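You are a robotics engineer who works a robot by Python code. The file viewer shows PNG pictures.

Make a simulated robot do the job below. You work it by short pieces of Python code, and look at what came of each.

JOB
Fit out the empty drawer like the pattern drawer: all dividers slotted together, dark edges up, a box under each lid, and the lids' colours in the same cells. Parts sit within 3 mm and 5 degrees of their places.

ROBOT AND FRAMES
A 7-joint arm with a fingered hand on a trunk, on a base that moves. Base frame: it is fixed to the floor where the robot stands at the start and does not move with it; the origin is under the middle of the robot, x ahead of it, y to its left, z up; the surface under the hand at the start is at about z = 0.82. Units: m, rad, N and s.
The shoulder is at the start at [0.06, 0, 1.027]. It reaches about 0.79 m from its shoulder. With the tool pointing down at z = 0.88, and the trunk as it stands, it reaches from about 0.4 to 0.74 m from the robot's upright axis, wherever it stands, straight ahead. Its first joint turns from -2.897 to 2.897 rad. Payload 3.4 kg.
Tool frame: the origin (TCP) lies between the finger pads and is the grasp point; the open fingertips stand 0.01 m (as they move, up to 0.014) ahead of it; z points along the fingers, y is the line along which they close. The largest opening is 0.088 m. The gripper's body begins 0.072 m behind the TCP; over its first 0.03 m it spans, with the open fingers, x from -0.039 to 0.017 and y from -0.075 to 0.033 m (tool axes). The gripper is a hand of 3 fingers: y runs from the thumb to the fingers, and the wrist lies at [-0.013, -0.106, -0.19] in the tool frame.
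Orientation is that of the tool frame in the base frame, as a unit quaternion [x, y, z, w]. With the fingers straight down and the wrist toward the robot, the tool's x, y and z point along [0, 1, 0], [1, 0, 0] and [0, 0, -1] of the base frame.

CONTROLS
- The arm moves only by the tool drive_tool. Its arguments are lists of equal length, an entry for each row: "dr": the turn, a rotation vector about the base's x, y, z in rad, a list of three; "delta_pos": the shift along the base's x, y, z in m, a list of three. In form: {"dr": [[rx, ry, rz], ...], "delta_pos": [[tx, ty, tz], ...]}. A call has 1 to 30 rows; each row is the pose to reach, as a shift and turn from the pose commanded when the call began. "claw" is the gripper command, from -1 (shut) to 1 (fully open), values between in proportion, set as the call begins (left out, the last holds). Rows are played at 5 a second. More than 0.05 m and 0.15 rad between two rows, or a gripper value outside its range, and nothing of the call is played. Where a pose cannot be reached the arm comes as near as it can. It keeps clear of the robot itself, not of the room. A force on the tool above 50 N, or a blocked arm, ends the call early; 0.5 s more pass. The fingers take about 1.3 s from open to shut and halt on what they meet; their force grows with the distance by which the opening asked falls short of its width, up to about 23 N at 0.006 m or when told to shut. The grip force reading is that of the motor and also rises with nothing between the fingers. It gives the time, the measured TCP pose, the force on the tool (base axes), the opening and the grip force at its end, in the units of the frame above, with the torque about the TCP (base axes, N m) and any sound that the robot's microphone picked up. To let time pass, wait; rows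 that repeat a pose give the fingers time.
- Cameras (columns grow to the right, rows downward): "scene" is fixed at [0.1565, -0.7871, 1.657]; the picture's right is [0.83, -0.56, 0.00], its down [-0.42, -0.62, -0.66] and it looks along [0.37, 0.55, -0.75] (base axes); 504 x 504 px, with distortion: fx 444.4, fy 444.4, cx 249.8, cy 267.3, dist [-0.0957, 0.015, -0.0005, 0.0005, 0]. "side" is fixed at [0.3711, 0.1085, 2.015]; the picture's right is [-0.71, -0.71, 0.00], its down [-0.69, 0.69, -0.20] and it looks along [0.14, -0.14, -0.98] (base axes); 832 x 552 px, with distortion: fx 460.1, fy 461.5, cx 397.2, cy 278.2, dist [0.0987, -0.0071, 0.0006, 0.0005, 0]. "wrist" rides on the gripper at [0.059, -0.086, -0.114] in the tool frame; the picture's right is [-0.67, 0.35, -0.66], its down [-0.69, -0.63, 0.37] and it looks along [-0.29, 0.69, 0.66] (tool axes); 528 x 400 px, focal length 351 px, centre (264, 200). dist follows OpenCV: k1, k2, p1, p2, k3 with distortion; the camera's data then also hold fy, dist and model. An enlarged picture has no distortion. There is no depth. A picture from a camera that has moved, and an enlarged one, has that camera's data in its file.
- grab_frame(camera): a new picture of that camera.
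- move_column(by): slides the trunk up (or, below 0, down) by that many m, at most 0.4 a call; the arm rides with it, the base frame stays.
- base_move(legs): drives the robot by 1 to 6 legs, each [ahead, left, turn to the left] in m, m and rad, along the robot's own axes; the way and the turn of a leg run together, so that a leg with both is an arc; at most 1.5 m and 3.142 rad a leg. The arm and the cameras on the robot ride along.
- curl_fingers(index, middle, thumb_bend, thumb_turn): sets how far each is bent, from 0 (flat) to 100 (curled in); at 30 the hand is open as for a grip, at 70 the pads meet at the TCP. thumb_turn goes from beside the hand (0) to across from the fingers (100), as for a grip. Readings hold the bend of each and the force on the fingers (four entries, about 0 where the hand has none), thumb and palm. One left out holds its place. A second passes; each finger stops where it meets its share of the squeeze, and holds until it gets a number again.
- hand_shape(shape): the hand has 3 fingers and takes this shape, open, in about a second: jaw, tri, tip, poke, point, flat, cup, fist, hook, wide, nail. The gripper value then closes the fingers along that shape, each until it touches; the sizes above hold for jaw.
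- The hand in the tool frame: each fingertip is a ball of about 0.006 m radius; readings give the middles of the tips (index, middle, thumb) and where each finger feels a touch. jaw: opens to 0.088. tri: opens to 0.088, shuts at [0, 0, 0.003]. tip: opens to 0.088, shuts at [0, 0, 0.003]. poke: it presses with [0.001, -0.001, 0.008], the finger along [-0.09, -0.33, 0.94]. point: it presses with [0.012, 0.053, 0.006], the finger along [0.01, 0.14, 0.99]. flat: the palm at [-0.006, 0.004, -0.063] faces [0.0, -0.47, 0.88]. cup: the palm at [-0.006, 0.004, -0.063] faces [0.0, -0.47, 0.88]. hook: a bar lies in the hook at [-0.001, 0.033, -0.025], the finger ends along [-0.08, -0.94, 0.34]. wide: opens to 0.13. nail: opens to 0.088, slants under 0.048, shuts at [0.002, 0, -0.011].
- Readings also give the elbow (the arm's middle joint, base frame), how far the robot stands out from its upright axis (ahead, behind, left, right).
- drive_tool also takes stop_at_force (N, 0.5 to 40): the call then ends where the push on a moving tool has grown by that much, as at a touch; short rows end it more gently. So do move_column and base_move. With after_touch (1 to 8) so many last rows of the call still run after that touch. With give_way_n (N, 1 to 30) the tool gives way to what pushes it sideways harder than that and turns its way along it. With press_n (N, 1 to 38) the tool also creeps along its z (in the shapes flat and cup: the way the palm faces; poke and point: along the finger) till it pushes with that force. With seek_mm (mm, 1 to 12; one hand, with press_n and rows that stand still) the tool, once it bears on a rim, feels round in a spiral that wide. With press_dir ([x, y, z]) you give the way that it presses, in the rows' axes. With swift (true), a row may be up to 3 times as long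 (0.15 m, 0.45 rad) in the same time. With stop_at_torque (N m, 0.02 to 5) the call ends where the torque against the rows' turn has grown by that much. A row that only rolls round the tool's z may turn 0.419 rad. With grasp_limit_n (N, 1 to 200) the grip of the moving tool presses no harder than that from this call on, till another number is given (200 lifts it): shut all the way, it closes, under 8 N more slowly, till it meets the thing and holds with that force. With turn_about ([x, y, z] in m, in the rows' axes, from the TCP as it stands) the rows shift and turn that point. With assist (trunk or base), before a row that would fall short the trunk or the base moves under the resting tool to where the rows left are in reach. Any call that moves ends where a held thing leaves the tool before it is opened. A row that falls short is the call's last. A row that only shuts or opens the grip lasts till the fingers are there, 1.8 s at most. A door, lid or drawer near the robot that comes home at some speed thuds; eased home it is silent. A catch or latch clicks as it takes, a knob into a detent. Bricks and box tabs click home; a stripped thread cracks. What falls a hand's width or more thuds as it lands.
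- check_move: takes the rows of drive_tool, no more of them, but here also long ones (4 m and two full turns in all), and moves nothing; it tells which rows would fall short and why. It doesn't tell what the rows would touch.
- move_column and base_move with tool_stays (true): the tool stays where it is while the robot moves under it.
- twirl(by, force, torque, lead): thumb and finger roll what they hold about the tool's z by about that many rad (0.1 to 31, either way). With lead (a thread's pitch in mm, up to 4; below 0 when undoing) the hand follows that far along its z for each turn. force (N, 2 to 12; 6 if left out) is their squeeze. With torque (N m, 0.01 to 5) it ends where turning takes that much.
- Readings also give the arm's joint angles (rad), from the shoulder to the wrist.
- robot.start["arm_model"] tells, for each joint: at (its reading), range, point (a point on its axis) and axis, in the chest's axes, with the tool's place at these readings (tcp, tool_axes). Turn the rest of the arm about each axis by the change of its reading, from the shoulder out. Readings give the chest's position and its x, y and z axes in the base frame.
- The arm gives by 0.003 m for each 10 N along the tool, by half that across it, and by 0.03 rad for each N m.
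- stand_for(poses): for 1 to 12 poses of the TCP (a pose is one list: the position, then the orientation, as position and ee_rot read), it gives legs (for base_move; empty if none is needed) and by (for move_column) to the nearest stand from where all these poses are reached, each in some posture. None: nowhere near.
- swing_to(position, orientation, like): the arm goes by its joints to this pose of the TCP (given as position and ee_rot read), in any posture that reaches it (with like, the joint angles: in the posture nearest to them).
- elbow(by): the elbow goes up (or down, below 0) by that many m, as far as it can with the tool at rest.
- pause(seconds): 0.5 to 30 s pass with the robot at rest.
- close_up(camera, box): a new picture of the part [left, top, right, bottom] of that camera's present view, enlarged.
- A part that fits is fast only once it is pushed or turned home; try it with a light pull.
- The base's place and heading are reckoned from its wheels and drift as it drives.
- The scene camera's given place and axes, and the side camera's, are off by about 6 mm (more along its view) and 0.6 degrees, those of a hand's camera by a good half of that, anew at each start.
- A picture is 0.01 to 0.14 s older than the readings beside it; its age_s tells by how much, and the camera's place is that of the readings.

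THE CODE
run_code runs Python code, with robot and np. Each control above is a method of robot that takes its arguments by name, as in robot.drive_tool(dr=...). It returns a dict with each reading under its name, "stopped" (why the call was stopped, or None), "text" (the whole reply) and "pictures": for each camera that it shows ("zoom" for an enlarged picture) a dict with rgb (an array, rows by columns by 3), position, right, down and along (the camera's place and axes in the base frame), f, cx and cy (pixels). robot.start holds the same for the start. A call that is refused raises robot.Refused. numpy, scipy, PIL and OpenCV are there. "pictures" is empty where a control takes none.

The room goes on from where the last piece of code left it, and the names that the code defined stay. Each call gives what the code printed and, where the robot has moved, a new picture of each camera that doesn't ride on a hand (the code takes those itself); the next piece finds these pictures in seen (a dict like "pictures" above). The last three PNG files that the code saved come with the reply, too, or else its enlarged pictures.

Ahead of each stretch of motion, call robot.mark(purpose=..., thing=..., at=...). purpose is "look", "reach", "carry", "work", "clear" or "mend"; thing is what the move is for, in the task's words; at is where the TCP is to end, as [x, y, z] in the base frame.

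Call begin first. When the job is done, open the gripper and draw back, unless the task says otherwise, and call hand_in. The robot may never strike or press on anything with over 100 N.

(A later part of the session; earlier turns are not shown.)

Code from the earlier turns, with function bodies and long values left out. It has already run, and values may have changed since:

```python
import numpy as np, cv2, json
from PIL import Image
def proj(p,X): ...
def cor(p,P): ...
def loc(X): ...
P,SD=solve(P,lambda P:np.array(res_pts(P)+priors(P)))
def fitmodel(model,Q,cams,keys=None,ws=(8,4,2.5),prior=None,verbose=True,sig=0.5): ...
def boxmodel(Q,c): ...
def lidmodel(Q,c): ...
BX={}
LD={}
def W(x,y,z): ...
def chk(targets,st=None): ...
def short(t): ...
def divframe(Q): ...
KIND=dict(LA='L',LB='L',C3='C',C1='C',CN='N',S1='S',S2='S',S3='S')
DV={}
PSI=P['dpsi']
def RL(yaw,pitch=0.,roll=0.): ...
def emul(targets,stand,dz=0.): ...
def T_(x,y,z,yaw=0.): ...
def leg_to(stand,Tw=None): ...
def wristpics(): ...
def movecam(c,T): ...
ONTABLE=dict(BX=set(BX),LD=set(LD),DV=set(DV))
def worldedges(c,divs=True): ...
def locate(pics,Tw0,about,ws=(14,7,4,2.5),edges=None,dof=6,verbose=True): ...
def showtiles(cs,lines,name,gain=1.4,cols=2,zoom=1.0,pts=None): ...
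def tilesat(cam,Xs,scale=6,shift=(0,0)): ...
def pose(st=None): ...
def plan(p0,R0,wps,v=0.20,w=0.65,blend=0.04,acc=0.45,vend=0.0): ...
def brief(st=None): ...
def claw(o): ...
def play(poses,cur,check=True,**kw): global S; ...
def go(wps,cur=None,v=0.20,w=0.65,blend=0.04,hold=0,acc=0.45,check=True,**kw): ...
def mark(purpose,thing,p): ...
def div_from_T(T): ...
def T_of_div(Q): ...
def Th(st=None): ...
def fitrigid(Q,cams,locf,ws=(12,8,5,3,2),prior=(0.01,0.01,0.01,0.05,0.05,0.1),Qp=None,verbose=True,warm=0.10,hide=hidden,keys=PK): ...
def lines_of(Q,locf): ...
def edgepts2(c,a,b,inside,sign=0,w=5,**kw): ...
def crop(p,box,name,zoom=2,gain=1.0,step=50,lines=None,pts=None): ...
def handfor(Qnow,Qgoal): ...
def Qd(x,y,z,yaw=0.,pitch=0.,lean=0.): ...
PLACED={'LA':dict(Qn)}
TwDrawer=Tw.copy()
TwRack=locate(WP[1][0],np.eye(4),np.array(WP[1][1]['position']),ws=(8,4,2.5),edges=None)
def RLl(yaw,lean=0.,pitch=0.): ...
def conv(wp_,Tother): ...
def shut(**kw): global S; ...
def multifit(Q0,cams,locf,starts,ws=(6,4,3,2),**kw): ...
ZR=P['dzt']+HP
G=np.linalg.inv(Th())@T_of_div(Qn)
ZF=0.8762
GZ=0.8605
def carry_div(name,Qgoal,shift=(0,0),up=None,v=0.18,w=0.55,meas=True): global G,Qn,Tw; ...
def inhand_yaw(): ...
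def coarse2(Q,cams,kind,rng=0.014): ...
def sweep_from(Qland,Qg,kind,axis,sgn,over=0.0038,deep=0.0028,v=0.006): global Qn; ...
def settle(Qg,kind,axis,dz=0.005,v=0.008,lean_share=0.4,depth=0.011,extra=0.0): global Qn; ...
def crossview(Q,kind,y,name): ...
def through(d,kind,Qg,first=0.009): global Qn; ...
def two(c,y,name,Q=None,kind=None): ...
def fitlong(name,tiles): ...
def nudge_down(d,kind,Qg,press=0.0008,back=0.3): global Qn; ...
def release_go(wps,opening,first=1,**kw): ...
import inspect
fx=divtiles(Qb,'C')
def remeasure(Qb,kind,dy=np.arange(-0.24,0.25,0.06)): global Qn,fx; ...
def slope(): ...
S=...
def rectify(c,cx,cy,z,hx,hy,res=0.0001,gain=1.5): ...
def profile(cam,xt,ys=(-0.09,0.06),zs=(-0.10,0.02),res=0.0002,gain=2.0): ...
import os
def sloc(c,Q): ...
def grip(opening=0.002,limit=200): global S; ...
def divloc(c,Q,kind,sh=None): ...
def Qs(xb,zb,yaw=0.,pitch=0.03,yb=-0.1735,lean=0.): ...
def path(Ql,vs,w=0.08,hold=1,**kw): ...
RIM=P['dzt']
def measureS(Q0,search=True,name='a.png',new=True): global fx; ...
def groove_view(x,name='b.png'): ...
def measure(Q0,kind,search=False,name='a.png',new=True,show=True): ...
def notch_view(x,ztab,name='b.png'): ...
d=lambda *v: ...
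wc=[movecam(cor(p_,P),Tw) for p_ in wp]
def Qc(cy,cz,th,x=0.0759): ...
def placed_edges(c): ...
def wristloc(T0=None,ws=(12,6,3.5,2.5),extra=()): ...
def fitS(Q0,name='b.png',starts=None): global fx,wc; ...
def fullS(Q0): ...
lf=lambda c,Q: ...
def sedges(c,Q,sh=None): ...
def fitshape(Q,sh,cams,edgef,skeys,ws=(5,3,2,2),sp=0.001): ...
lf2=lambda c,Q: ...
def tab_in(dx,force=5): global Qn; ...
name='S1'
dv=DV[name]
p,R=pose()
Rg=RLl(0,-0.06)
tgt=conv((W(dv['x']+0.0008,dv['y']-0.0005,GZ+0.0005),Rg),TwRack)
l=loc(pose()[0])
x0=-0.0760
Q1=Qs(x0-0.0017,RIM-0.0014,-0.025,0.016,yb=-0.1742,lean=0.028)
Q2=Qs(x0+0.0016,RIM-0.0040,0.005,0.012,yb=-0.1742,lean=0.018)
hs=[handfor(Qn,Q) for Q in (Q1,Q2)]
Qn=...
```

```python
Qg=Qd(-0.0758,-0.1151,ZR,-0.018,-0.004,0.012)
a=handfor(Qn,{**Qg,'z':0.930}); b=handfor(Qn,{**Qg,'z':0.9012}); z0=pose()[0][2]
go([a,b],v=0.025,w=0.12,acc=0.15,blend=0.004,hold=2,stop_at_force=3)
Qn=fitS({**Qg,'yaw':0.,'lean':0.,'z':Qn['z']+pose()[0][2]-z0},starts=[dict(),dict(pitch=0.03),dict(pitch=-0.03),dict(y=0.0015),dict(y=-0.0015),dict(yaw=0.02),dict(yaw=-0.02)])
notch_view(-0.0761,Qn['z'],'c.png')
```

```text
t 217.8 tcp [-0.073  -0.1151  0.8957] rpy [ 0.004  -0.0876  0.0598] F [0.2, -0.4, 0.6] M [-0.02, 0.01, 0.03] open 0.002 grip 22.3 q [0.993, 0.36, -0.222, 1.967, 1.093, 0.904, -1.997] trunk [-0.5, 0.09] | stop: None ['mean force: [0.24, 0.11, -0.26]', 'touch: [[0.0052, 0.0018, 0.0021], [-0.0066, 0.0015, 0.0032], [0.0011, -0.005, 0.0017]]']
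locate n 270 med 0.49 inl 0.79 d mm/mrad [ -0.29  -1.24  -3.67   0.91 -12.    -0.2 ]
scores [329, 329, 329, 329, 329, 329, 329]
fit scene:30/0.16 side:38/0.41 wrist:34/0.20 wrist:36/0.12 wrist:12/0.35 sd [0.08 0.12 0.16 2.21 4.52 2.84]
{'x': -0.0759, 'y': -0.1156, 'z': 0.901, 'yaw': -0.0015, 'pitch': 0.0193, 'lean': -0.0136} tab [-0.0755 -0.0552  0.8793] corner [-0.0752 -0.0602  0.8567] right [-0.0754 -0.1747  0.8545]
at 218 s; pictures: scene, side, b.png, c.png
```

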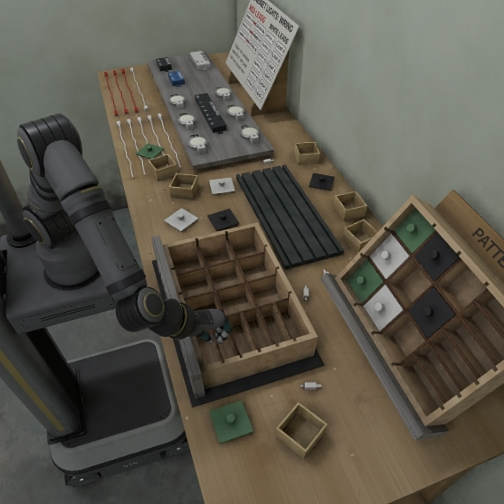

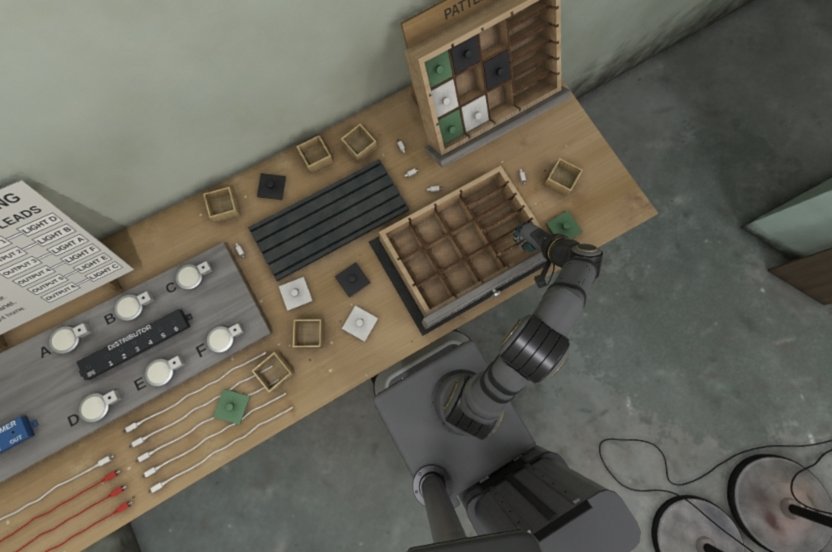

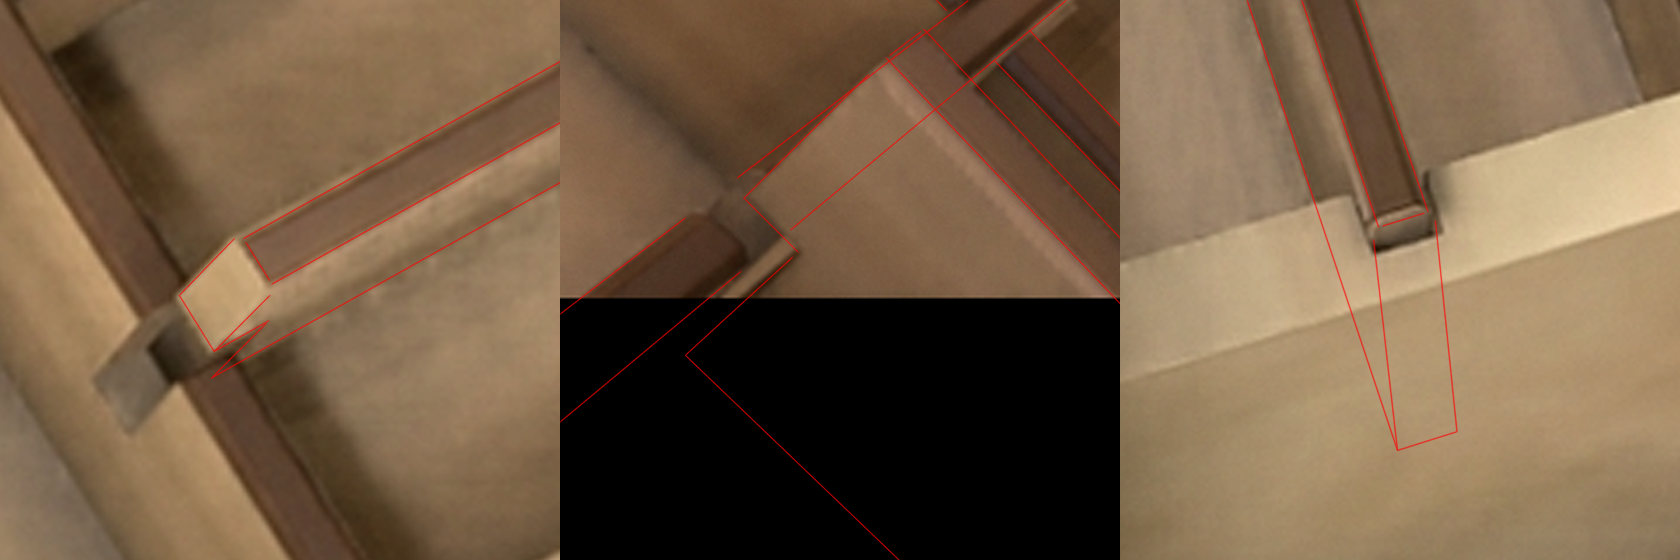

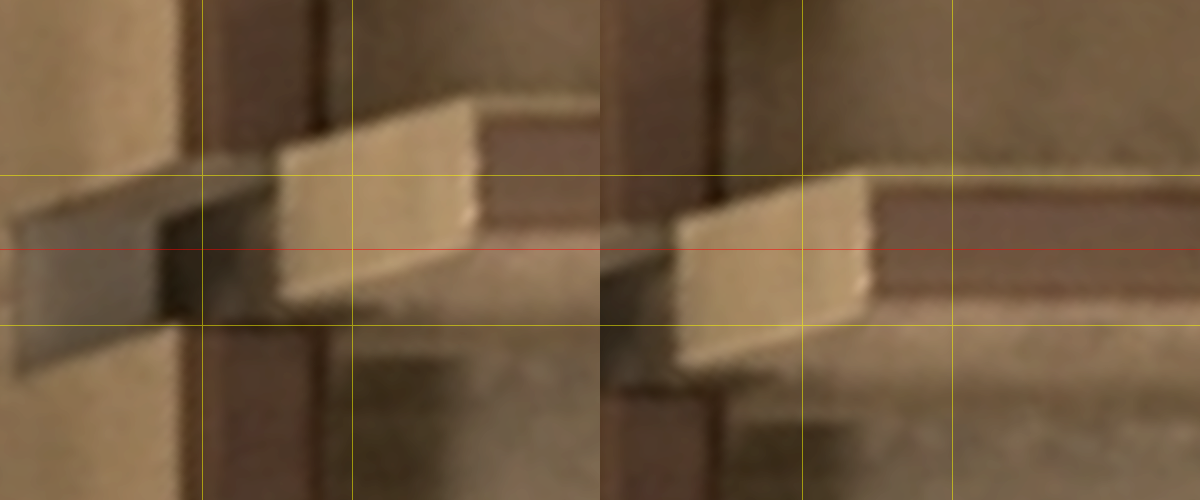

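```python
cur=pose(); p,R=cur; dz=Qn['z']-ZF+0.0018
h1=(p+d(0.0004,-0.0002,-0.0032),R); h2=(p+d(-0.0006,-0.0002,-0.0068),R); h3=(p+d(-0.0001,0.0,-0.012),R); h4=(p+d(0,0.0018,-dz),R)
play(plan(*cur,[h1],v=0.012,acc=0.08)+plan(*h1,[h2],v=0.006,acc=0.06)+plan(*h2,[h3,h4],v=0.016,acc=0.06,blend=0.002)+[h4],cur,stop_at_force=3.5)
Qn=fitS({**Qn,'z':Qn['z']+pose()[0][2]-p[2],'pitch':0.02,'y':-0.1148},starts=[dict(),dict(pitch=0.04),dict(pitch=-0.03),dict(pitch=0.07,y=-0.0015),dict(y=0.0015),dict(z=0.0015)])
```

```text
t 221.3 tcp [-0.0726 -0.1136  0.8696] rpy [ 0.0039 -0.0876  0.0626] F [-1.2, 0.4, 2.6] M [0.02, 0.03, 0.03] open 0.002 grip 23.6 q [1.005, 0.417, -0.201, 1.984, 1.154, 0.867, -2.08] trunk [-0.5, 0.09] | stop: None ['touch: [[0.0046, 0.0013, 0.0017], [-0.0071, 0.0011, 0.0034], [0.0007, -0.0052, 0.0026]]']
locate n 230 med 0.42 inl 0.88 d mm/mrad [  0.89  -0.85  -2.53  -2.91 -14.42   0.13]
scores [217, 217, 216, 216, 216, 215]
fit scene:25/0.22 side:38/0.45 wrist:17/0.46 wrist:15/0.19 wrist:8/0.30 sd [0.1  0.24 0.21 2.69 5.44 4.61]
{'x': -0.0753, 'y': -0.1127, 'z': 0.8756, 'yaw': -0.0029, 'pitch': 0.0017, 'lean': 0.0014} tab [-0.0752 -0.0527  0.8529] corner [-0.0752 -0.0582  0.8304] right [-0.0756 -0.1727  0.8302]
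at 221 s; pictures: scene, side, b.png
```

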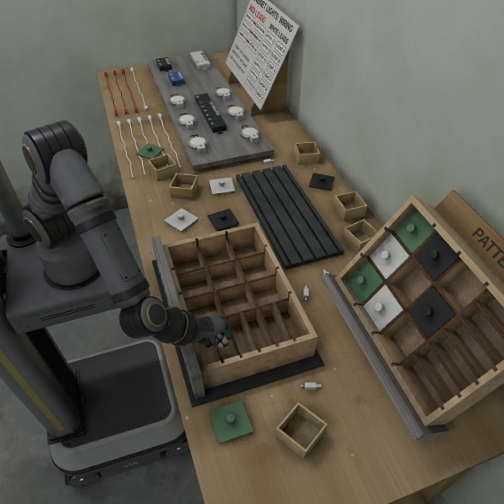

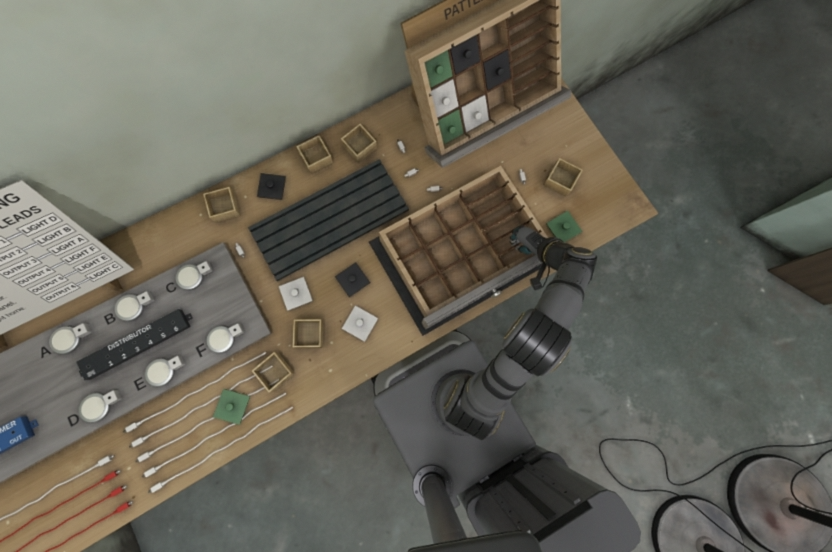

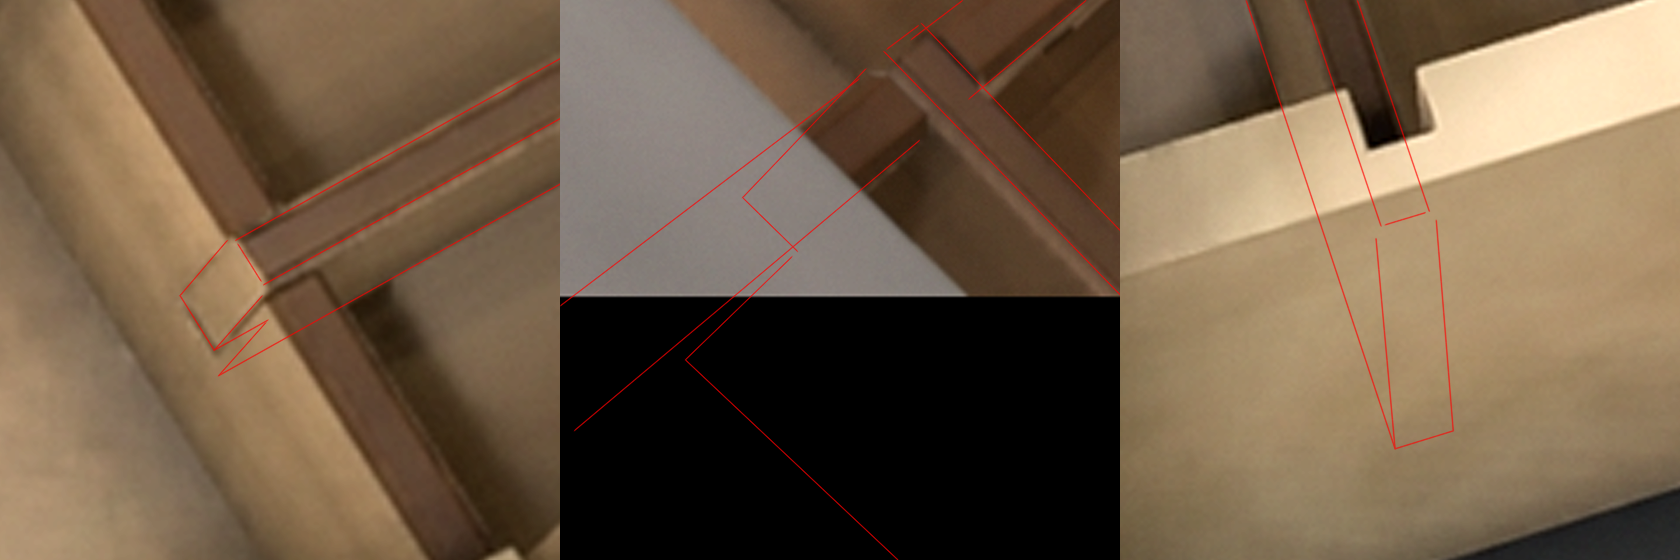

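```python
PLACED['S1']=Qd(-0.0756,-0.1130,0.876,0,0,0)
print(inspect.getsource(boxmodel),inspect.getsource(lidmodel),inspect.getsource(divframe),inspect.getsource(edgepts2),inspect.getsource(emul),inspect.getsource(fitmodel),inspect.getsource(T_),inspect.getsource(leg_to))
print({k:{a:round(float(b),4) for a,b in v.items()} for k,v in BX.items()}); print({k:{a:round(float(b),4) for a,b in v.items()} for k,v in LD.items()})
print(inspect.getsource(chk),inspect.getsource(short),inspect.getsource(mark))
```

```text
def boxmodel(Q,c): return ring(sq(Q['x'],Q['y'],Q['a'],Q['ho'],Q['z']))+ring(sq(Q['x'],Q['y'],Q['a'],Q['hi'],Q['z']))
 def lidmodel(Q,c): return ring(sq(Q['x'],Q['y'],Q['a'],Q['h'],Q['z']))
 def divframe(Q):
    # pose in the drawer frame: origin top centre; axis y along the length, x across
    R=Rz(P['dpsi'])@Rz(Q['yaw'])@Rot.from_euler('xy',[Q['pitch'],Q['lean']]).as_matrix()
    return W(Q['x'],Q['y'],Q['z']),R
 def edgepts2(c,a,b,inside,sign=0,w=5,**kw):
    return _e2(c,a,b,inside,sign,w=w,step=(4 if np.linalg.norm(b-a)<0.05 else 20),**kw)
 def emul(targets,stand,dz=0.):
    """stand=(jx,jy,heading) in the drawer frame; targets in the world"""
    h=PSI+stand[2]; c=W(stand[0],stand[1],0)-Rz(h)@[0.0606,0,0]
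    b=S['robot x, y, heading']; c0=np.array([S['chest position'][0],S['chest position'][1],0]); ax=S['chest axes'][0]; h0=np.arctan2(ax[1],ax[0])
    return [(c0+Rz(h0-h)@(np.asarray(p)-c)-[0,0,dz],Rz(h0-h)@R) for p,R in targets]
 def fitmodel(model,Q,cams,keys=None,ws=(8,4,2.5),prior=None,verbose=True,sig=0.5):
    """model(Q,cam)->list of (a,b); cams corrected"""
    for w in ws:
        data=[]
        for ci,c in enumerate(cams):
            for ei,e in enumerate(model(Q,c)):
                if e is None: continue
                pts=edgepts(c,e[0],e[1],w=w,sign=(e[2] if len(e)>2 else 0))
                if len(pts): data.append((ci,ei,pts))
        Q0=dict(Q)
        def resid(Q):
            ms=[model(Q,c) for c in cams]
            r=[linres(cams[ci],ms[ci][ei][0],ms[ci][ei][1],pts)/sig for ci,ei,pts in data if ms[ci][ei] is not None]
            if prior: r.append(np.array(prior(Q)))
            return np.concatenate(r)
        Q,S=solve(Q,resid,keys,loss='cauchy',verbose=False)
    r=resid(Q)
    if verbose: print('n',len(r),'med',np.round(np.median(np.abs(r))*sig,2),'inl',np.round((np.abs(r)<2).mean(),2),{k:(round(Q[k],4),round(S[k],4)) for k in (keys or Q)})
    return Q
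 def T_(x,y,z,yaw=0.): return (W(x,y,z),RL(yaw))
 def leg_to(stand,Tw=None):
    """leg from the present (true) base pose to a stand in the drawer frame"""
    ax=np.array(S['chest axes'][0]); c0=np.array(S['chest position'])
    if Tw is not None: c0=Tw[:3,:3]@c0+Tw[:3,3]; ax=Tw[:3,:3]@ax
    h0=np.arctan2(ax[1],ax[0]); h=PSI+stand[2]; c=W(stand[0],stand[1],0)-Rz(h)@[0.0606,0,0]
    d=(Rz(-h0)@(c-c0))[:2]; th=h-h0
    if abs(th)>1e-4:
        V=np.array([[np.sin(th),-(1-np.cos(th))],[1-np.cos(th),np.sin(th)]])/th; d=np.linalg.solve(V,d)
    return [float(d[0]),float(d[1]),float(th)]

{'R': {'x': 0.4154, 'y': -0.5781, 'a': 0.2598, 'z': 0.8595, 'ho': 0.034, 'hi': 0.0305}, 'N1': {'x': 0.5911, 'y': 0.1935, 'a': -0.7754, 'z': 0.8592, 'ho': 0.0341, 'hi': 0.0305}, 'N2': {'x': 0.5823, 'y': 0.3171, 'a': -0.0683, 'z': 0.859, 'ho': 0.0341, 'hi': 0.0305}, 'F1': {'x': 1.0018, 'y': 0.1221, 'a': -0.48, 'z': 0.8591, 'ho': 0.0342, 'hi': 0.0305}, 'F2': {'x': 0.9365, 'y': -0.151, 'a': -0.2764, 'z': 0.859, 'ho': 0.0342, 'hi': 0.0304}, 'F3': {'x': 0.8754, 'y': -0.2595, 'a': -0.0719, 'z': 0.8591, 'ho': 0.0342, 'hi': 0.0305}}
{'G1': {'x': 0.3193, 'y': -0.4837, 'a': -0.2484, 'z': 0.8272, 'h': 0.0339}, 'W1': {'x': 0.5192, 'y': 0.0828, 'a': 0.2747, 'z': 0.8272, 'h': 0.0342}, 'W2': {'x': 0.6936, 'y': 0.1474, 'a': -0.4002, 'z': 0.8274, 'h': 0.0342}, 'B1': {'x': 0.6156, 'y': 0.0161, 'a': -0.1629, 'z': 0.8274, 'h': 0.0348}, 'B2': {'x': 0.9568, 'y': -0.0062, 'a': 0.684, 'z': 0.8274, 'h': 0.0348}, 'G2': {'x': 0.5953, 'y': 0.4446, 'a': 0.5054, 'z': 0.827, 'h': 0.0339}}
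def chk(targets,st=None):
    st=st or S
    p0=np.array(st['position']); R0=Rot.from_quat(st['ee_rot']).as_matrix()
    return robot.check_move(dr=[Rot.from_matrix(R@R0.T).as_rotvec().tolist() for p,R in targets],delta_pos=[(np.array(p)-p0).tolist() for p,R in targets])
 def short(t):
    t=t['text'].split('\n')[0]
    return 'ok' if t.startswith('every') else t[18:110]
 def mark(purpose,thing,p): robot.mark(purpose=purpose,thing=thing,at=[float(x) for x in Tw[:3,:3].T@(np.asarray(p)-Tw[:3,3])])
at 221 s; pictures: none, as the robot has not moved
```

```python
cams=tilesat('side',[W(0,0.1,0.876),W(0,-0.03,0.876)])+tilesat('scene',[W(0.04,0.1,0.876),W(-0.04,0.1,0.876),W(0.05,-0.02,0.876)])
for k in ('LA','LB','C3','C1','CN'):
    kind=KIND[k]; top=lambda c,Q:[e for e in divloc(c,Q,kind) if e[3]==-1 and np.linalg.norm(e[0]-e[1])>0.01]
    Q=fitrigid(PLACED[k],cams,top,ws=(3,2),keys=(['x','yaw','z'] if kind=='L' else ['y','yaw','z'])); print(k,{a:round(float(b),4) for a,b in Q.items()}); PLACED[k]={**Q,'z':0.8761}
def boxQ(k):
    b=BX[k]; l=loc([b['x'],b['y'],b['z']]); return Qd(l[0],l[1],l[2],b['a']-PSI,0,0)
for k in BX: print(k,{a:round(float(b),4) for a,b in boxQ(k).items()})
q=boxQ('R'); yw=q['yaw']-np.pi/2
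print(short(chk([T_(-0.075,-0.12,0.94,0),T_(q['x'],q['y'],0.92,yw),T_(q['x'],q['y'],0.855,yw),T_(q['x'],q['y'],0.95,yw),T_(-0.076,0.058,0.95,-np.pi/2),T_(-0.076,0.058,0.883,-np.pi/2)])))
```

```text
fit side:44/0.11 side:64/0.06 scene:19/0.05 scene:13/0.06 scene:29/0.06 sd [0.3  0.38 1.3 ]
LA {'x': 0.0378, 'y': -0.0002, 'z': 0.8786, 'yaw': -0.0008, 'pitch': -0.0024, 'lean': 0.0017}
fit side:48/0.08 side:58/0.04 scene:17/0.04 scene:22/0.12 scene:12/0.19 sd [0.48 0.44 3.17]
LB {'x': -0.0381, 'y': -0.0001, 'z': 0.8784, 'yaw': -0.0004, 'pitch': -0.0006, 'lean': 0.001}
fit side:40/0.14 side:35/0.12 scene:43/0.19 scene:42/0.23 scene:29/0.19 sd [0.05 0.88 0.08]
C3 {'x': 0.0, 'y': 0.0958, 'z': 0.8759, 'yaw': -1.5707, 'pitch': 0.0, 'lean': 0.006}
fit side:41/0.14 side:41/0.07 scene:51/0.31 scene:38/0.33 scene:37/0.30 sd [0.05 0.88 0.09]
C1 {'x': -0.0002, 'y': 0.0197, 'z': 0.8759, 'yaw': -1.5702, 'pitch': 0.0, 'lean': 0.0}
fit side:16/0.09 side:63/0.03 scene:70/0.34 sd [0.05 0.63 0.12]
CN {'x': -0.0004, 'y': -0.0557, 'z': 0.8761, 'yaw': -1.5705, 'pitch': -0.0013, 'lean': 0.0012}
R {'x': 0.027, 'y': -0.3301, 'z': 0.8595, 'yaw': 0.5267, 'pitch': 0.0, 'lean': 0.0}
N1 {'x': -0.007, 'y': 0.4605, 'z': 0.8592, 'yaw': -0.5085, 'pitch': 0.0, 'lean': 0.0}
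N2 {'x': -0.0481, 'y': 0.5774, 'z': 0.859, 'yaw': 0.1985, 'pitch': 0.0, 'lean': 0.0}
F1 {'x': 0.4079, 'y': 0.5, 'z': 0.8591, 'yaw': -0.2132, 'pitch': 0.0, 'lean': 0.0}
F2 {'x': 0.417, 'y': 0.2193, 'z': 0.859, 'yaw': -0.0095, 'pitch': 0.0, 'lean': 0.0}
F3 {'x': 0.3867, 'y': 0.0985, 'z': 0.8591, 'yaw': 0.1949, 'pitch': 0.0, 'lean': 0.0}
ok
at 221 s; pictures: scene, side, 842_zoom.png, 843_zoom.png, 844_zoom.png
```

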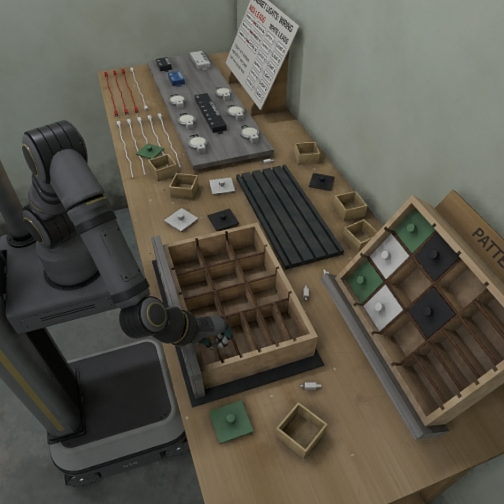

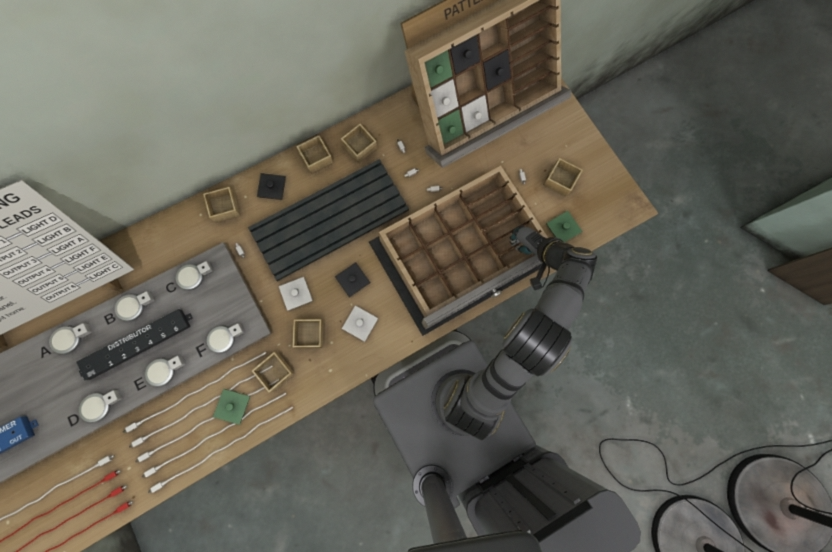

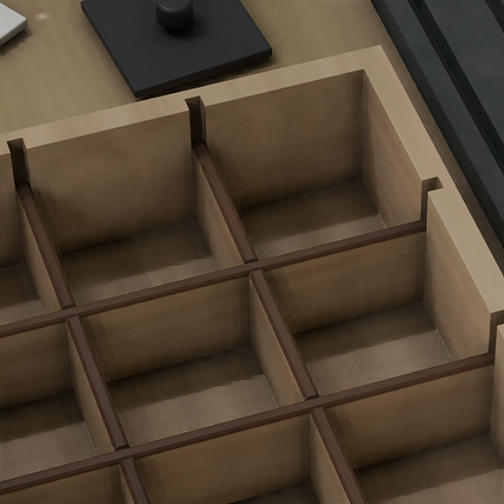

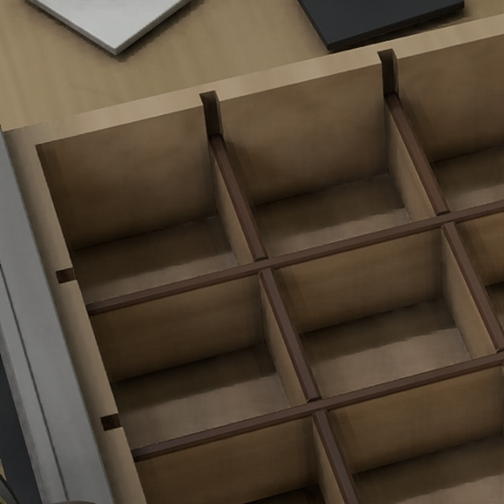

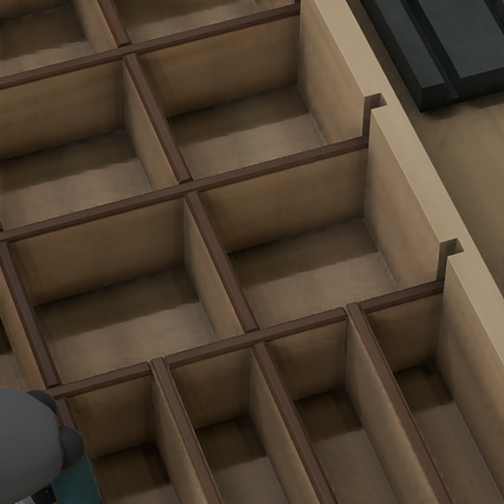

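```python
PLACED['LA']['x']=0.0382; PLACED['LB']['x']=-0.0378
CX=[-0.0760,0.0002,0.0762]; CY=[0.1340,0.0578,-0.0180]
T,_,_=wristloc(); Tw=T.copy(); TwRight=T.copy()
BS=dict(ho=0.0341,hi=0.0305,H=0.039)
def bedges(c,Q,sh=None):
    sh=sh or BS; o,R=divframe(Q); v=R.T@(np.asarray(c['position'])-o); ho,hi,H=sh['ho'],sh['hi'],sh['H']; E=[]
    for k in range(4):
        n=np.array([np.cos(k*np.pi/2),np.sin(k*np.pi/2),0]); t=np.array([-n[1],n[0],0]); dn=np.array([0,0,-1.]); m=(ho+hi)/2
        E.append((n*ho-t*ho,n*ho+t*ho,n*m,0)); E.append((n*hi-t*hi,n*hi+t*hi,n*m,0))
        if (v@n-ho)/np.linalg.norm(v)>0.08:
            E.append((n*ho-t*ho+dn*H,n*ho+t*ho+dn*H,n*ho+dn*H/2,0))
            for s in (1,-1):
                if s*(v@t)<ho or (s==1 and (v@t-ho)/np.linalg.norm(v)>0.08): E.append((n*ho+s*t*ho+dn*0.002,n*ho+s*t*ho+dn*H,n*ho+dn*H/2,0))
    return E
def world_of(Q,locf,c):
    return lines_of(Q,locf)(c)
q=boxQ('R'); yw=q['yaw']-np.pi/2; Rg=RL(yw); GB=0.8555
pg=W(q['x'],q['y'],GB)+0.001*Rg[:,0]
p,R=pose(); l=loc(p)
mark('clear','short divider',W(l[0],l[1],0.93))
release_go([(W(l[0]+0.001,l[1],0.928),R)],0.0115,v=0.15)
mark('reach','box',pg)
go([(W(q['x']-0.02,q['y']+0.04,0.935),Rg),(pg+[0,0,0.028],Rg)],blend=0.04,hold=1,claw=claw(0.086))
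def objloc(extra_fn,about=None,ws=(14,7,4,2.5),name='b.png'):
    wp=wristpics(); c=movecam(cor(wp[0],P),Tw)
    E=[e for e in worldedges(c,divs=False)]+placed_edges(c)+extra_fn(c)
    E=[e for e in E if min((np.array(e[:2])-c['position'])@c['R'][2])>0.04]
    T=locate(wp,Tw,pose()[0] if about is None else about,ws=ws,edges=E)
    showtiles([movecam(cor(p_,P),T) for p_ in wp],[e[:2] for e in E],name,gain=1.6,zoom=1.2); return T
Tn=objloc(lambda c:[e for e in world_of(q,bedges,c) if min(e[0][2],e[1][2])<0.85])
```

```text
locate n 244 med 0.34 inl 0.91 d mm/mrad [  0.59  -0.13  -2.14  -3.77 -12.78  -2.46]
t 223.8 tcp [-0.0723 -0.1127  0.9277] rpy [ 0.0029 -0.1009  0.0574] F [-0.5, 0.2, 0.1] M [0.0, -0.01, -0.02] open 0.0123 grip 0.0 q [0.97, 0.279, -0.236, 1.948, 1.016, 0.942, -1.881] trunk [-0.5, 0.09] | stop: None []
t 226.8 tcp [ 0.0295 -0.3297  0.8845] rpy [-0.0034  0.0056 -1.0462] F [-0.3, -0.2, -0.1] M [0.01, -0.02, 0.0] open 0.0855 grip 0.0 q [0.716, 1.096, -0.641, 0.857, 0.71, 0.702, -0.223] trunk [-0.5, 0.09] | stop: None []
locate n 94 med 0.32 inl 0.8 d mm/mrad [ 0.05 -0.48  1.14 18.91  5.05 -0.98]
at 227 s; pictures: scene, side, b.png
```

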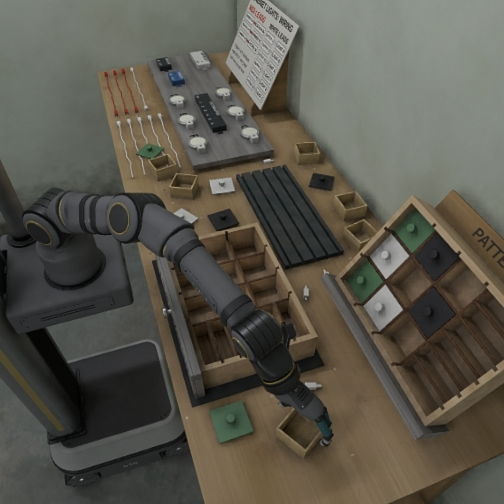

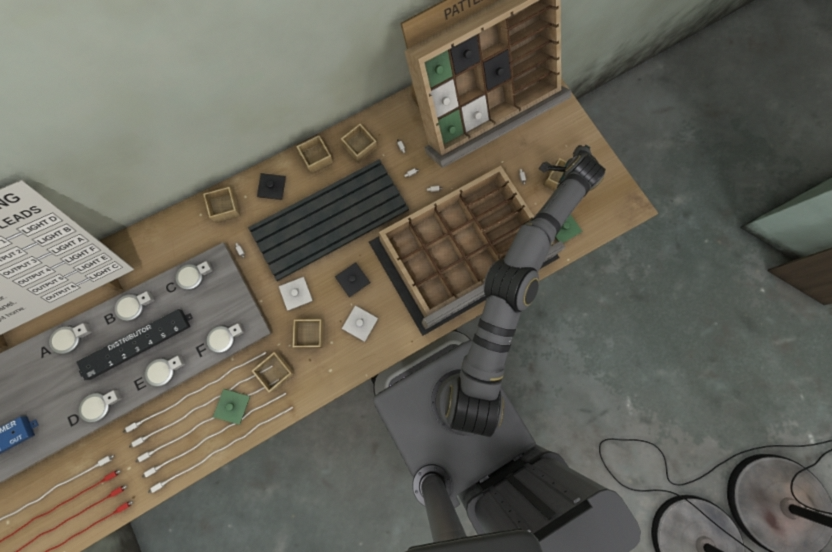

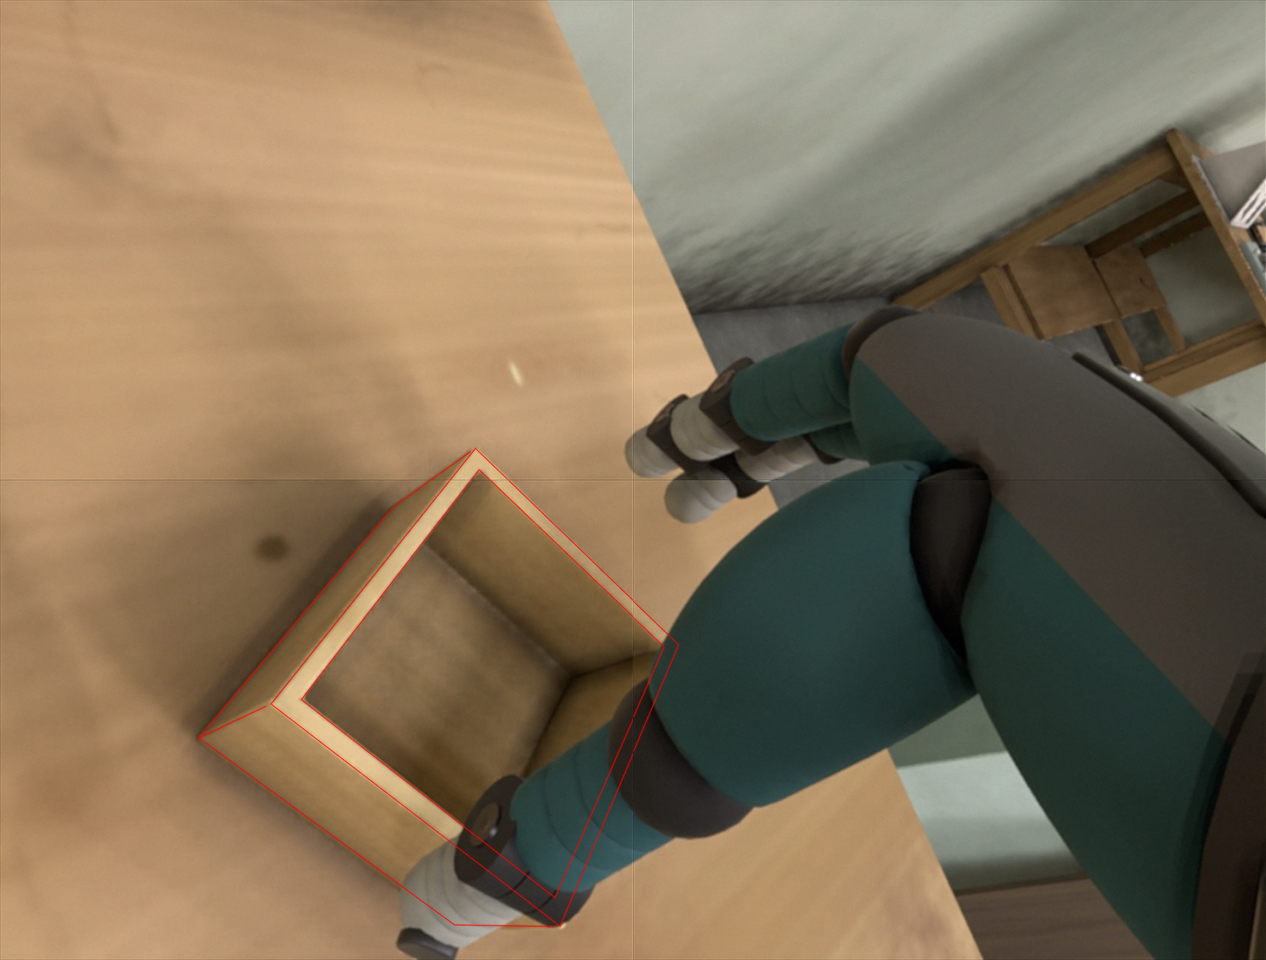

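```python
def setT_pos(Tn):
    """take only the shift at the TCP from a new registration"""
    global Tw
    p_old=pose()[0]; p_new=Tn[:3,:3]@np.array(S['position'])+Tn[:3,3]; Tw=Tw.copy(); Tw[:3,3]+=p_new-p_old
setT_pos(Tn)
p,R=pose(); go([(pg,R)],v=0.08,acc=0.3,hold=0)
shut(grasp_limit_n=14); print(S['touch'],S['opening'])
Gb=np.linalg.inv(Th())@T_of_div({**q,'yaw':yw}); print(Gb.round(4))
```

```text
t 228.0 tcp [ 0.0269 -0.329   0.854 ] rpy [-0.0017  0.0034 -1.0462] F [0.5, 0.1, 0.1] M [-0.02, 0.01, -0.03] open 0.0855 grip 0.1 q [0.721, 1.122, -0.606, 0.901, 0.728, 0.625, -0.258] trunk [-0.5, 0.09] | stop: None []
t 229.5 tcp [ 0.0269 -0.329   0.8541] rpy [-0.0017  0.0034 -1.0462] F [0.2, 0.7, 1.1] M [-0.04, 0.03, 0.04] open 0.0656 grip 13.8 q [0.721, 1.122, -0.606, 0.901, 0.728, 0.625, -0.258] trunk [-0.5, 0.09] | stop: None ['mean force: [-0.09, 0.29, -0.22]', 'touch: [[0.0052, 0.0329, 0.0032], [-0.0093, 0.0331, 0.0024], [0.0003, -0.0347, 0.001]]']
[6.5, 3.2, 0.0, 0.1, 10.0, 0.0] [[0.0047, 0.0373, 0.0022], [-0.009, 0.0378, 0.003], [-0.0002, -0.0391, 0.0021]]
[[0.0052, 0.0329, 0.0032], [-0.0093, 0.0331, 0.0024], [0.0003, -0.0347, 0.001]] 0.0656
[[ 0.002   1.     -0.0017 -0.0005]
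 [ 1.     -0.0021 -0.0034  0.0009]
 [-0.0034 -0.0017 -1.     -0.0054]
 [ 0.      0.      0.      1.    ]]
at 229 s; pictures: scene, side
```

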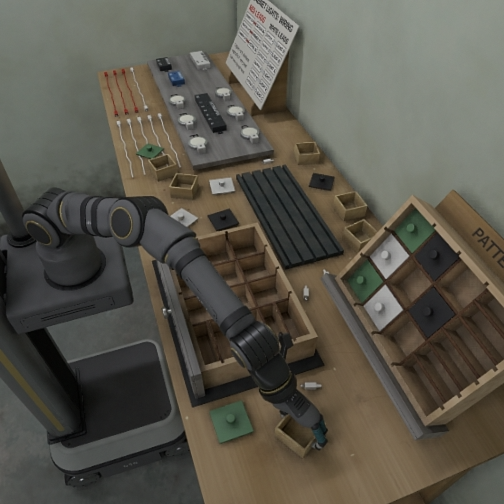

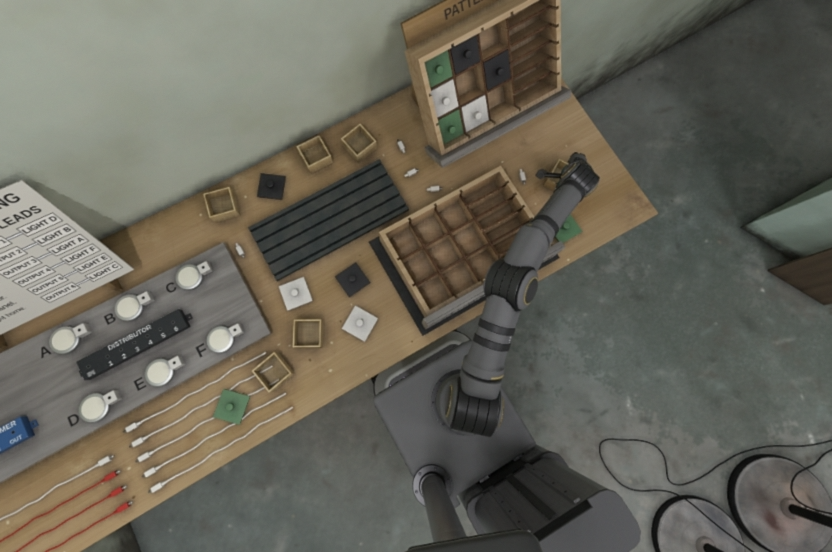

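```python
def handof(Q,Gm): T=T_of_div(Q)@np.linalg.inv(Gm); return (T[:3,3],T[:3,:3])
def measureB(Q0,name='b.png',usewrist=True,starts=None,verbose=True):
    global fx,wc
    o,R=divframe(Q0); X=o+[0,0,-0.015]; fx=tilesat('scene',[X])+tilesat('side',[X]); cams=list(fx); wc=[]
    if usewrist: T,wc,E=wristloc(); cams+=wc
    st=starts or [dict(x=a,y=b) for a in (-0.003,0,0.003) for b in (-0.003,0,0.003)]
    Q=multifit(Q0,cams,bedges,st,ws=(6,4,2.5),prior=(0.005,0.005,0.004,0.06,0.06,0.06))
    Q=fitrigid(Q,cams,bedges,ws=(2,),Qp=Q0,prior=(0.005,0.005,0.004,0.1,0.1,0.1))
    o,R=divframe(Q); bot=np.array([loc(o+R@[a*0.0341,b*0.0341,-0.039]) for a in (1,-1) for b in (1,-1)])
    print({k:round(float(v),4) for k,v in Q.items()},'\nbottom x',bot[:,0].min().round(4),bot[:,0].max().round(4),'y',bot[:,1].min().round(4),bot[:,1].max().round(4),'z',bot[:,2].min().round(4),bot[:,2].max().round(4),'centre',bot.mean(0).round(4))
    ims=[]
    for c,hh in ((fx[0],190),(fx[1],150)):
        u,v=proj(c,X); crop(c,(u-hh,v-hh,u+hh,v+hh),'_t.png',zoom=300/hh,gain=1.5,step=0,lines=lines_of(Q,bedges)(c)); ims.append(np.array(Image.open('_t.png').resize((600,600))))
    if wc:
        showtiles(wc,lambda c:lines_of(Q,bedges)(c),'_u.png',gain=1.6,zoom=0.75); ims.append(np.array(Image.open('_u.png'))[:600,:700]); os.remove('_u.png')
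    if os.path.exists('_t.png'): os.remove('_t.png')
    Image.fromarray(np.hstack(ims)).save(name); return Q
ONTABLE['BX'].discard('R')
Qh=Qd(CX[0]+0.006,CY[1],0.8835+0.039,-np.pi/2,0,0)
tgt=conv(handof(Qh,Gb),TwDrawer); p,R=pose()
mark('carry','box',W(CX[0],CY[1],0.884))
go([(np.r_[p[:2],0.957],R),(np.r_[tgt[0][:2],0.957],tgt[1]),tgt],blend=[0.04,0.014],v=0.2,hold=2)
Tw=TwDrawer.copy(); print(S['finger forces'],S['touch'])
Qn=measureB(div_from_T(Th()@Gb))
```

```text
t 234.0 tcp [-0.0678  0.058   0.918 ] rpy [ 0.0146  0.0002 -1.5756] F [-0.4, 0.6, -0.3] M [0.01, 0.02, 0.01] open 0.0658 grip 14.4 q [-1.382, 0.92, -1.815, 2.423, 0.466, 0.728, 0.852] trunk [-0.5, 0.09] | stop: None ['mean force: [0.23, -0.12, -0.36]', 'touch: [[0.005, 0.0332, 0.0029], [-0.0089, 0.0335, 0.0033], [0.0, -0.0349, 0.0009]]']
[8.2, 4.5, 0.1, 0.0, 12.6, 0.0] [[0.005, 0.0332, 0.0029], [-0.0089, 0.0335, 0.0033], [0.0, -0.0349, 0.0009]]
locate n 348 med 0.23 inl 0.93 d mm/mrad [-2.33 -1.68 -1.36 -3.83 -5.31 -4.29]
scores [628, 585, 585, 585, 532, 510, 484, 455, 407]
fit scene:63/0.21 side:44/0.33 wrist:38/0.15 wrist:95/0.18 wrist:17/0.35 sd [0.06 0.09 0.12 1.7  3.62 3.59]
{'x': -0.0702, 'y': 0.0592, 'z': 0.9229, 'pitch': 0.0025, 'lean': 0.0025, 'yaw': -1.5631} 
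bottom x -0.1044 -0.0357 y 0.0249 0.0936 z 0.8838 0.8841 centre [-0.0701  0.0593  0.8839]
at 234 s; pictures: scene, side, b.png
```

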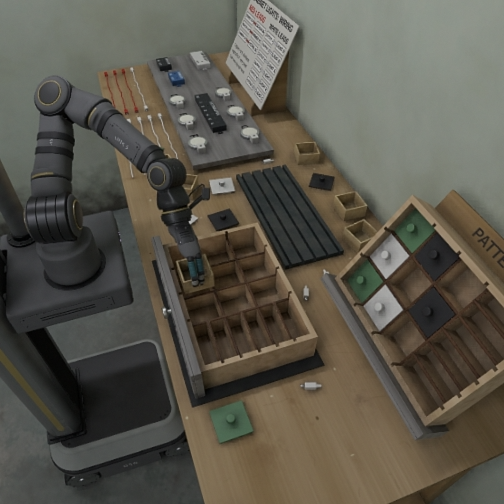

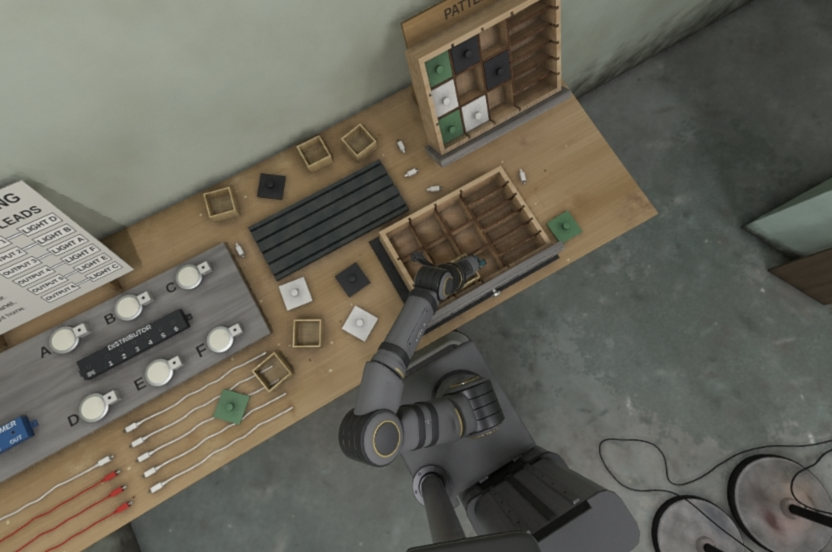

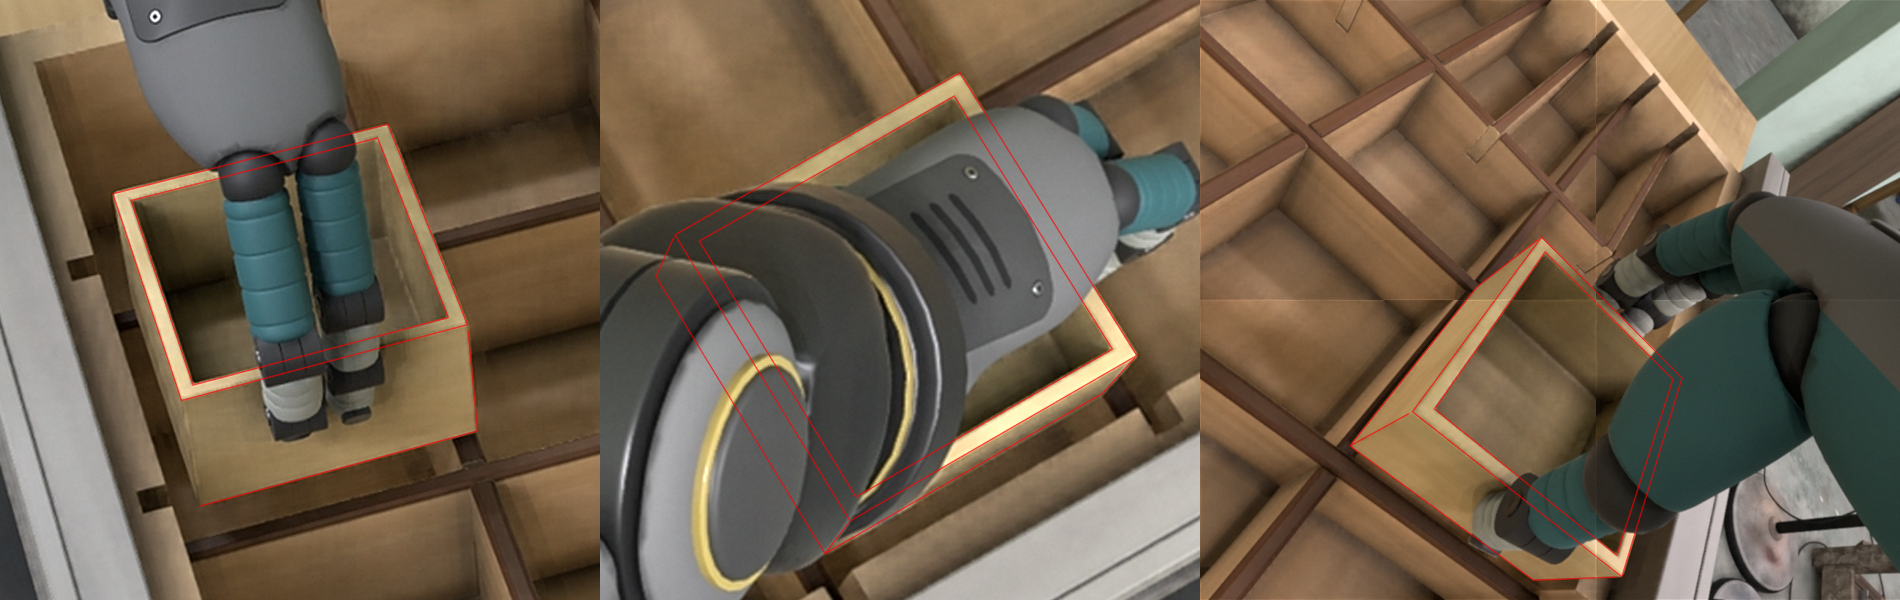

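```python
def box_in(cx,cy,yaw,ztop,z1=0.8795+0.039,force=3,v=0.025):
    global Qn
    Qg=Qd(cx,cy,ztop,yaw,0,0); z0=pose()[0][2]; cur=pose()
    h1=handfor(Qn,{**Qg,'z':min(z1,Qn['z']-0.001)}); h2=handfor(Qn,Qg)
    play(plan(*cur,[h1],v=0.02,w=0.1,acc=0.1)+plan(*h1,[h2],v=v,acc=0.06)+[h2],cur,stop_at_force=force)
    Qn=measureB({**Qg,'z':Qn['z']+pose()[0][2]-z0},starts=[dict(),dict(x=0.0015),dict(x=-0.0015),dict(y=0.0015),dict(y=-0.0015),dict(pitch=0.05),dict(pitch=-0.05)])
box_in(CX[0]-0.0002,CY[1],-np.pi/2,0.8925)
```

```text
t 236.3 tcp [-0.0742  0.0572  0.9068] rpy [ 0.0033  0.0007 -1.5813] F [-2.3, 0.0, 1.0] M [0.01, -0.03, 0.01] open 0.0654 grip 14.1 q [-1.372, 0.918, -1.782, 2.454, 0.485, 0.688, 0.859] trunk [-0.5, 0.09] | stop: stopped in row 9: the force on the tool changed by as much as was asked; the commanded pose now lies on the row's line, as far along as the tool got ['touch: [[0.0053, 0.0329, 0.0023], [-0.0104, 0.0337, 0.003], [0.0004, -0.0355, 0.0006]]', "stopped in row 9: the force on the tool changed by as much as was asked; the commanded pose now lies on the row's line, as far along as the tool got"]
locate n 324 med 0.23 inl 0.93 d mm/mrad [-1.32 -2.82 -2.43 -3.14 -6.21 -1.97]
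scores [554, 553, 553, 553, 553, 553, 522]
fit scene:56/0.25 side:29/0.28 wrist:38/0.14 wrist:88/0.21 wrist:16/0.23 sd [0.06 0.09 0.15 2.02 3.57 3.61]
{'x': -0.0766, 'y': 0.0574, 'z': 0.9116, 'yaw': -1.5724, 'pitch': 0.0492, 'lean': 0.0045} 
bottom x -0.1088 -0.0406 y 0.0234 0.0918 z 0.8708 0.8745 centre [-0.0747  0.0576  0.8726]
at 236 s; pictures: scene, side, b.png
```

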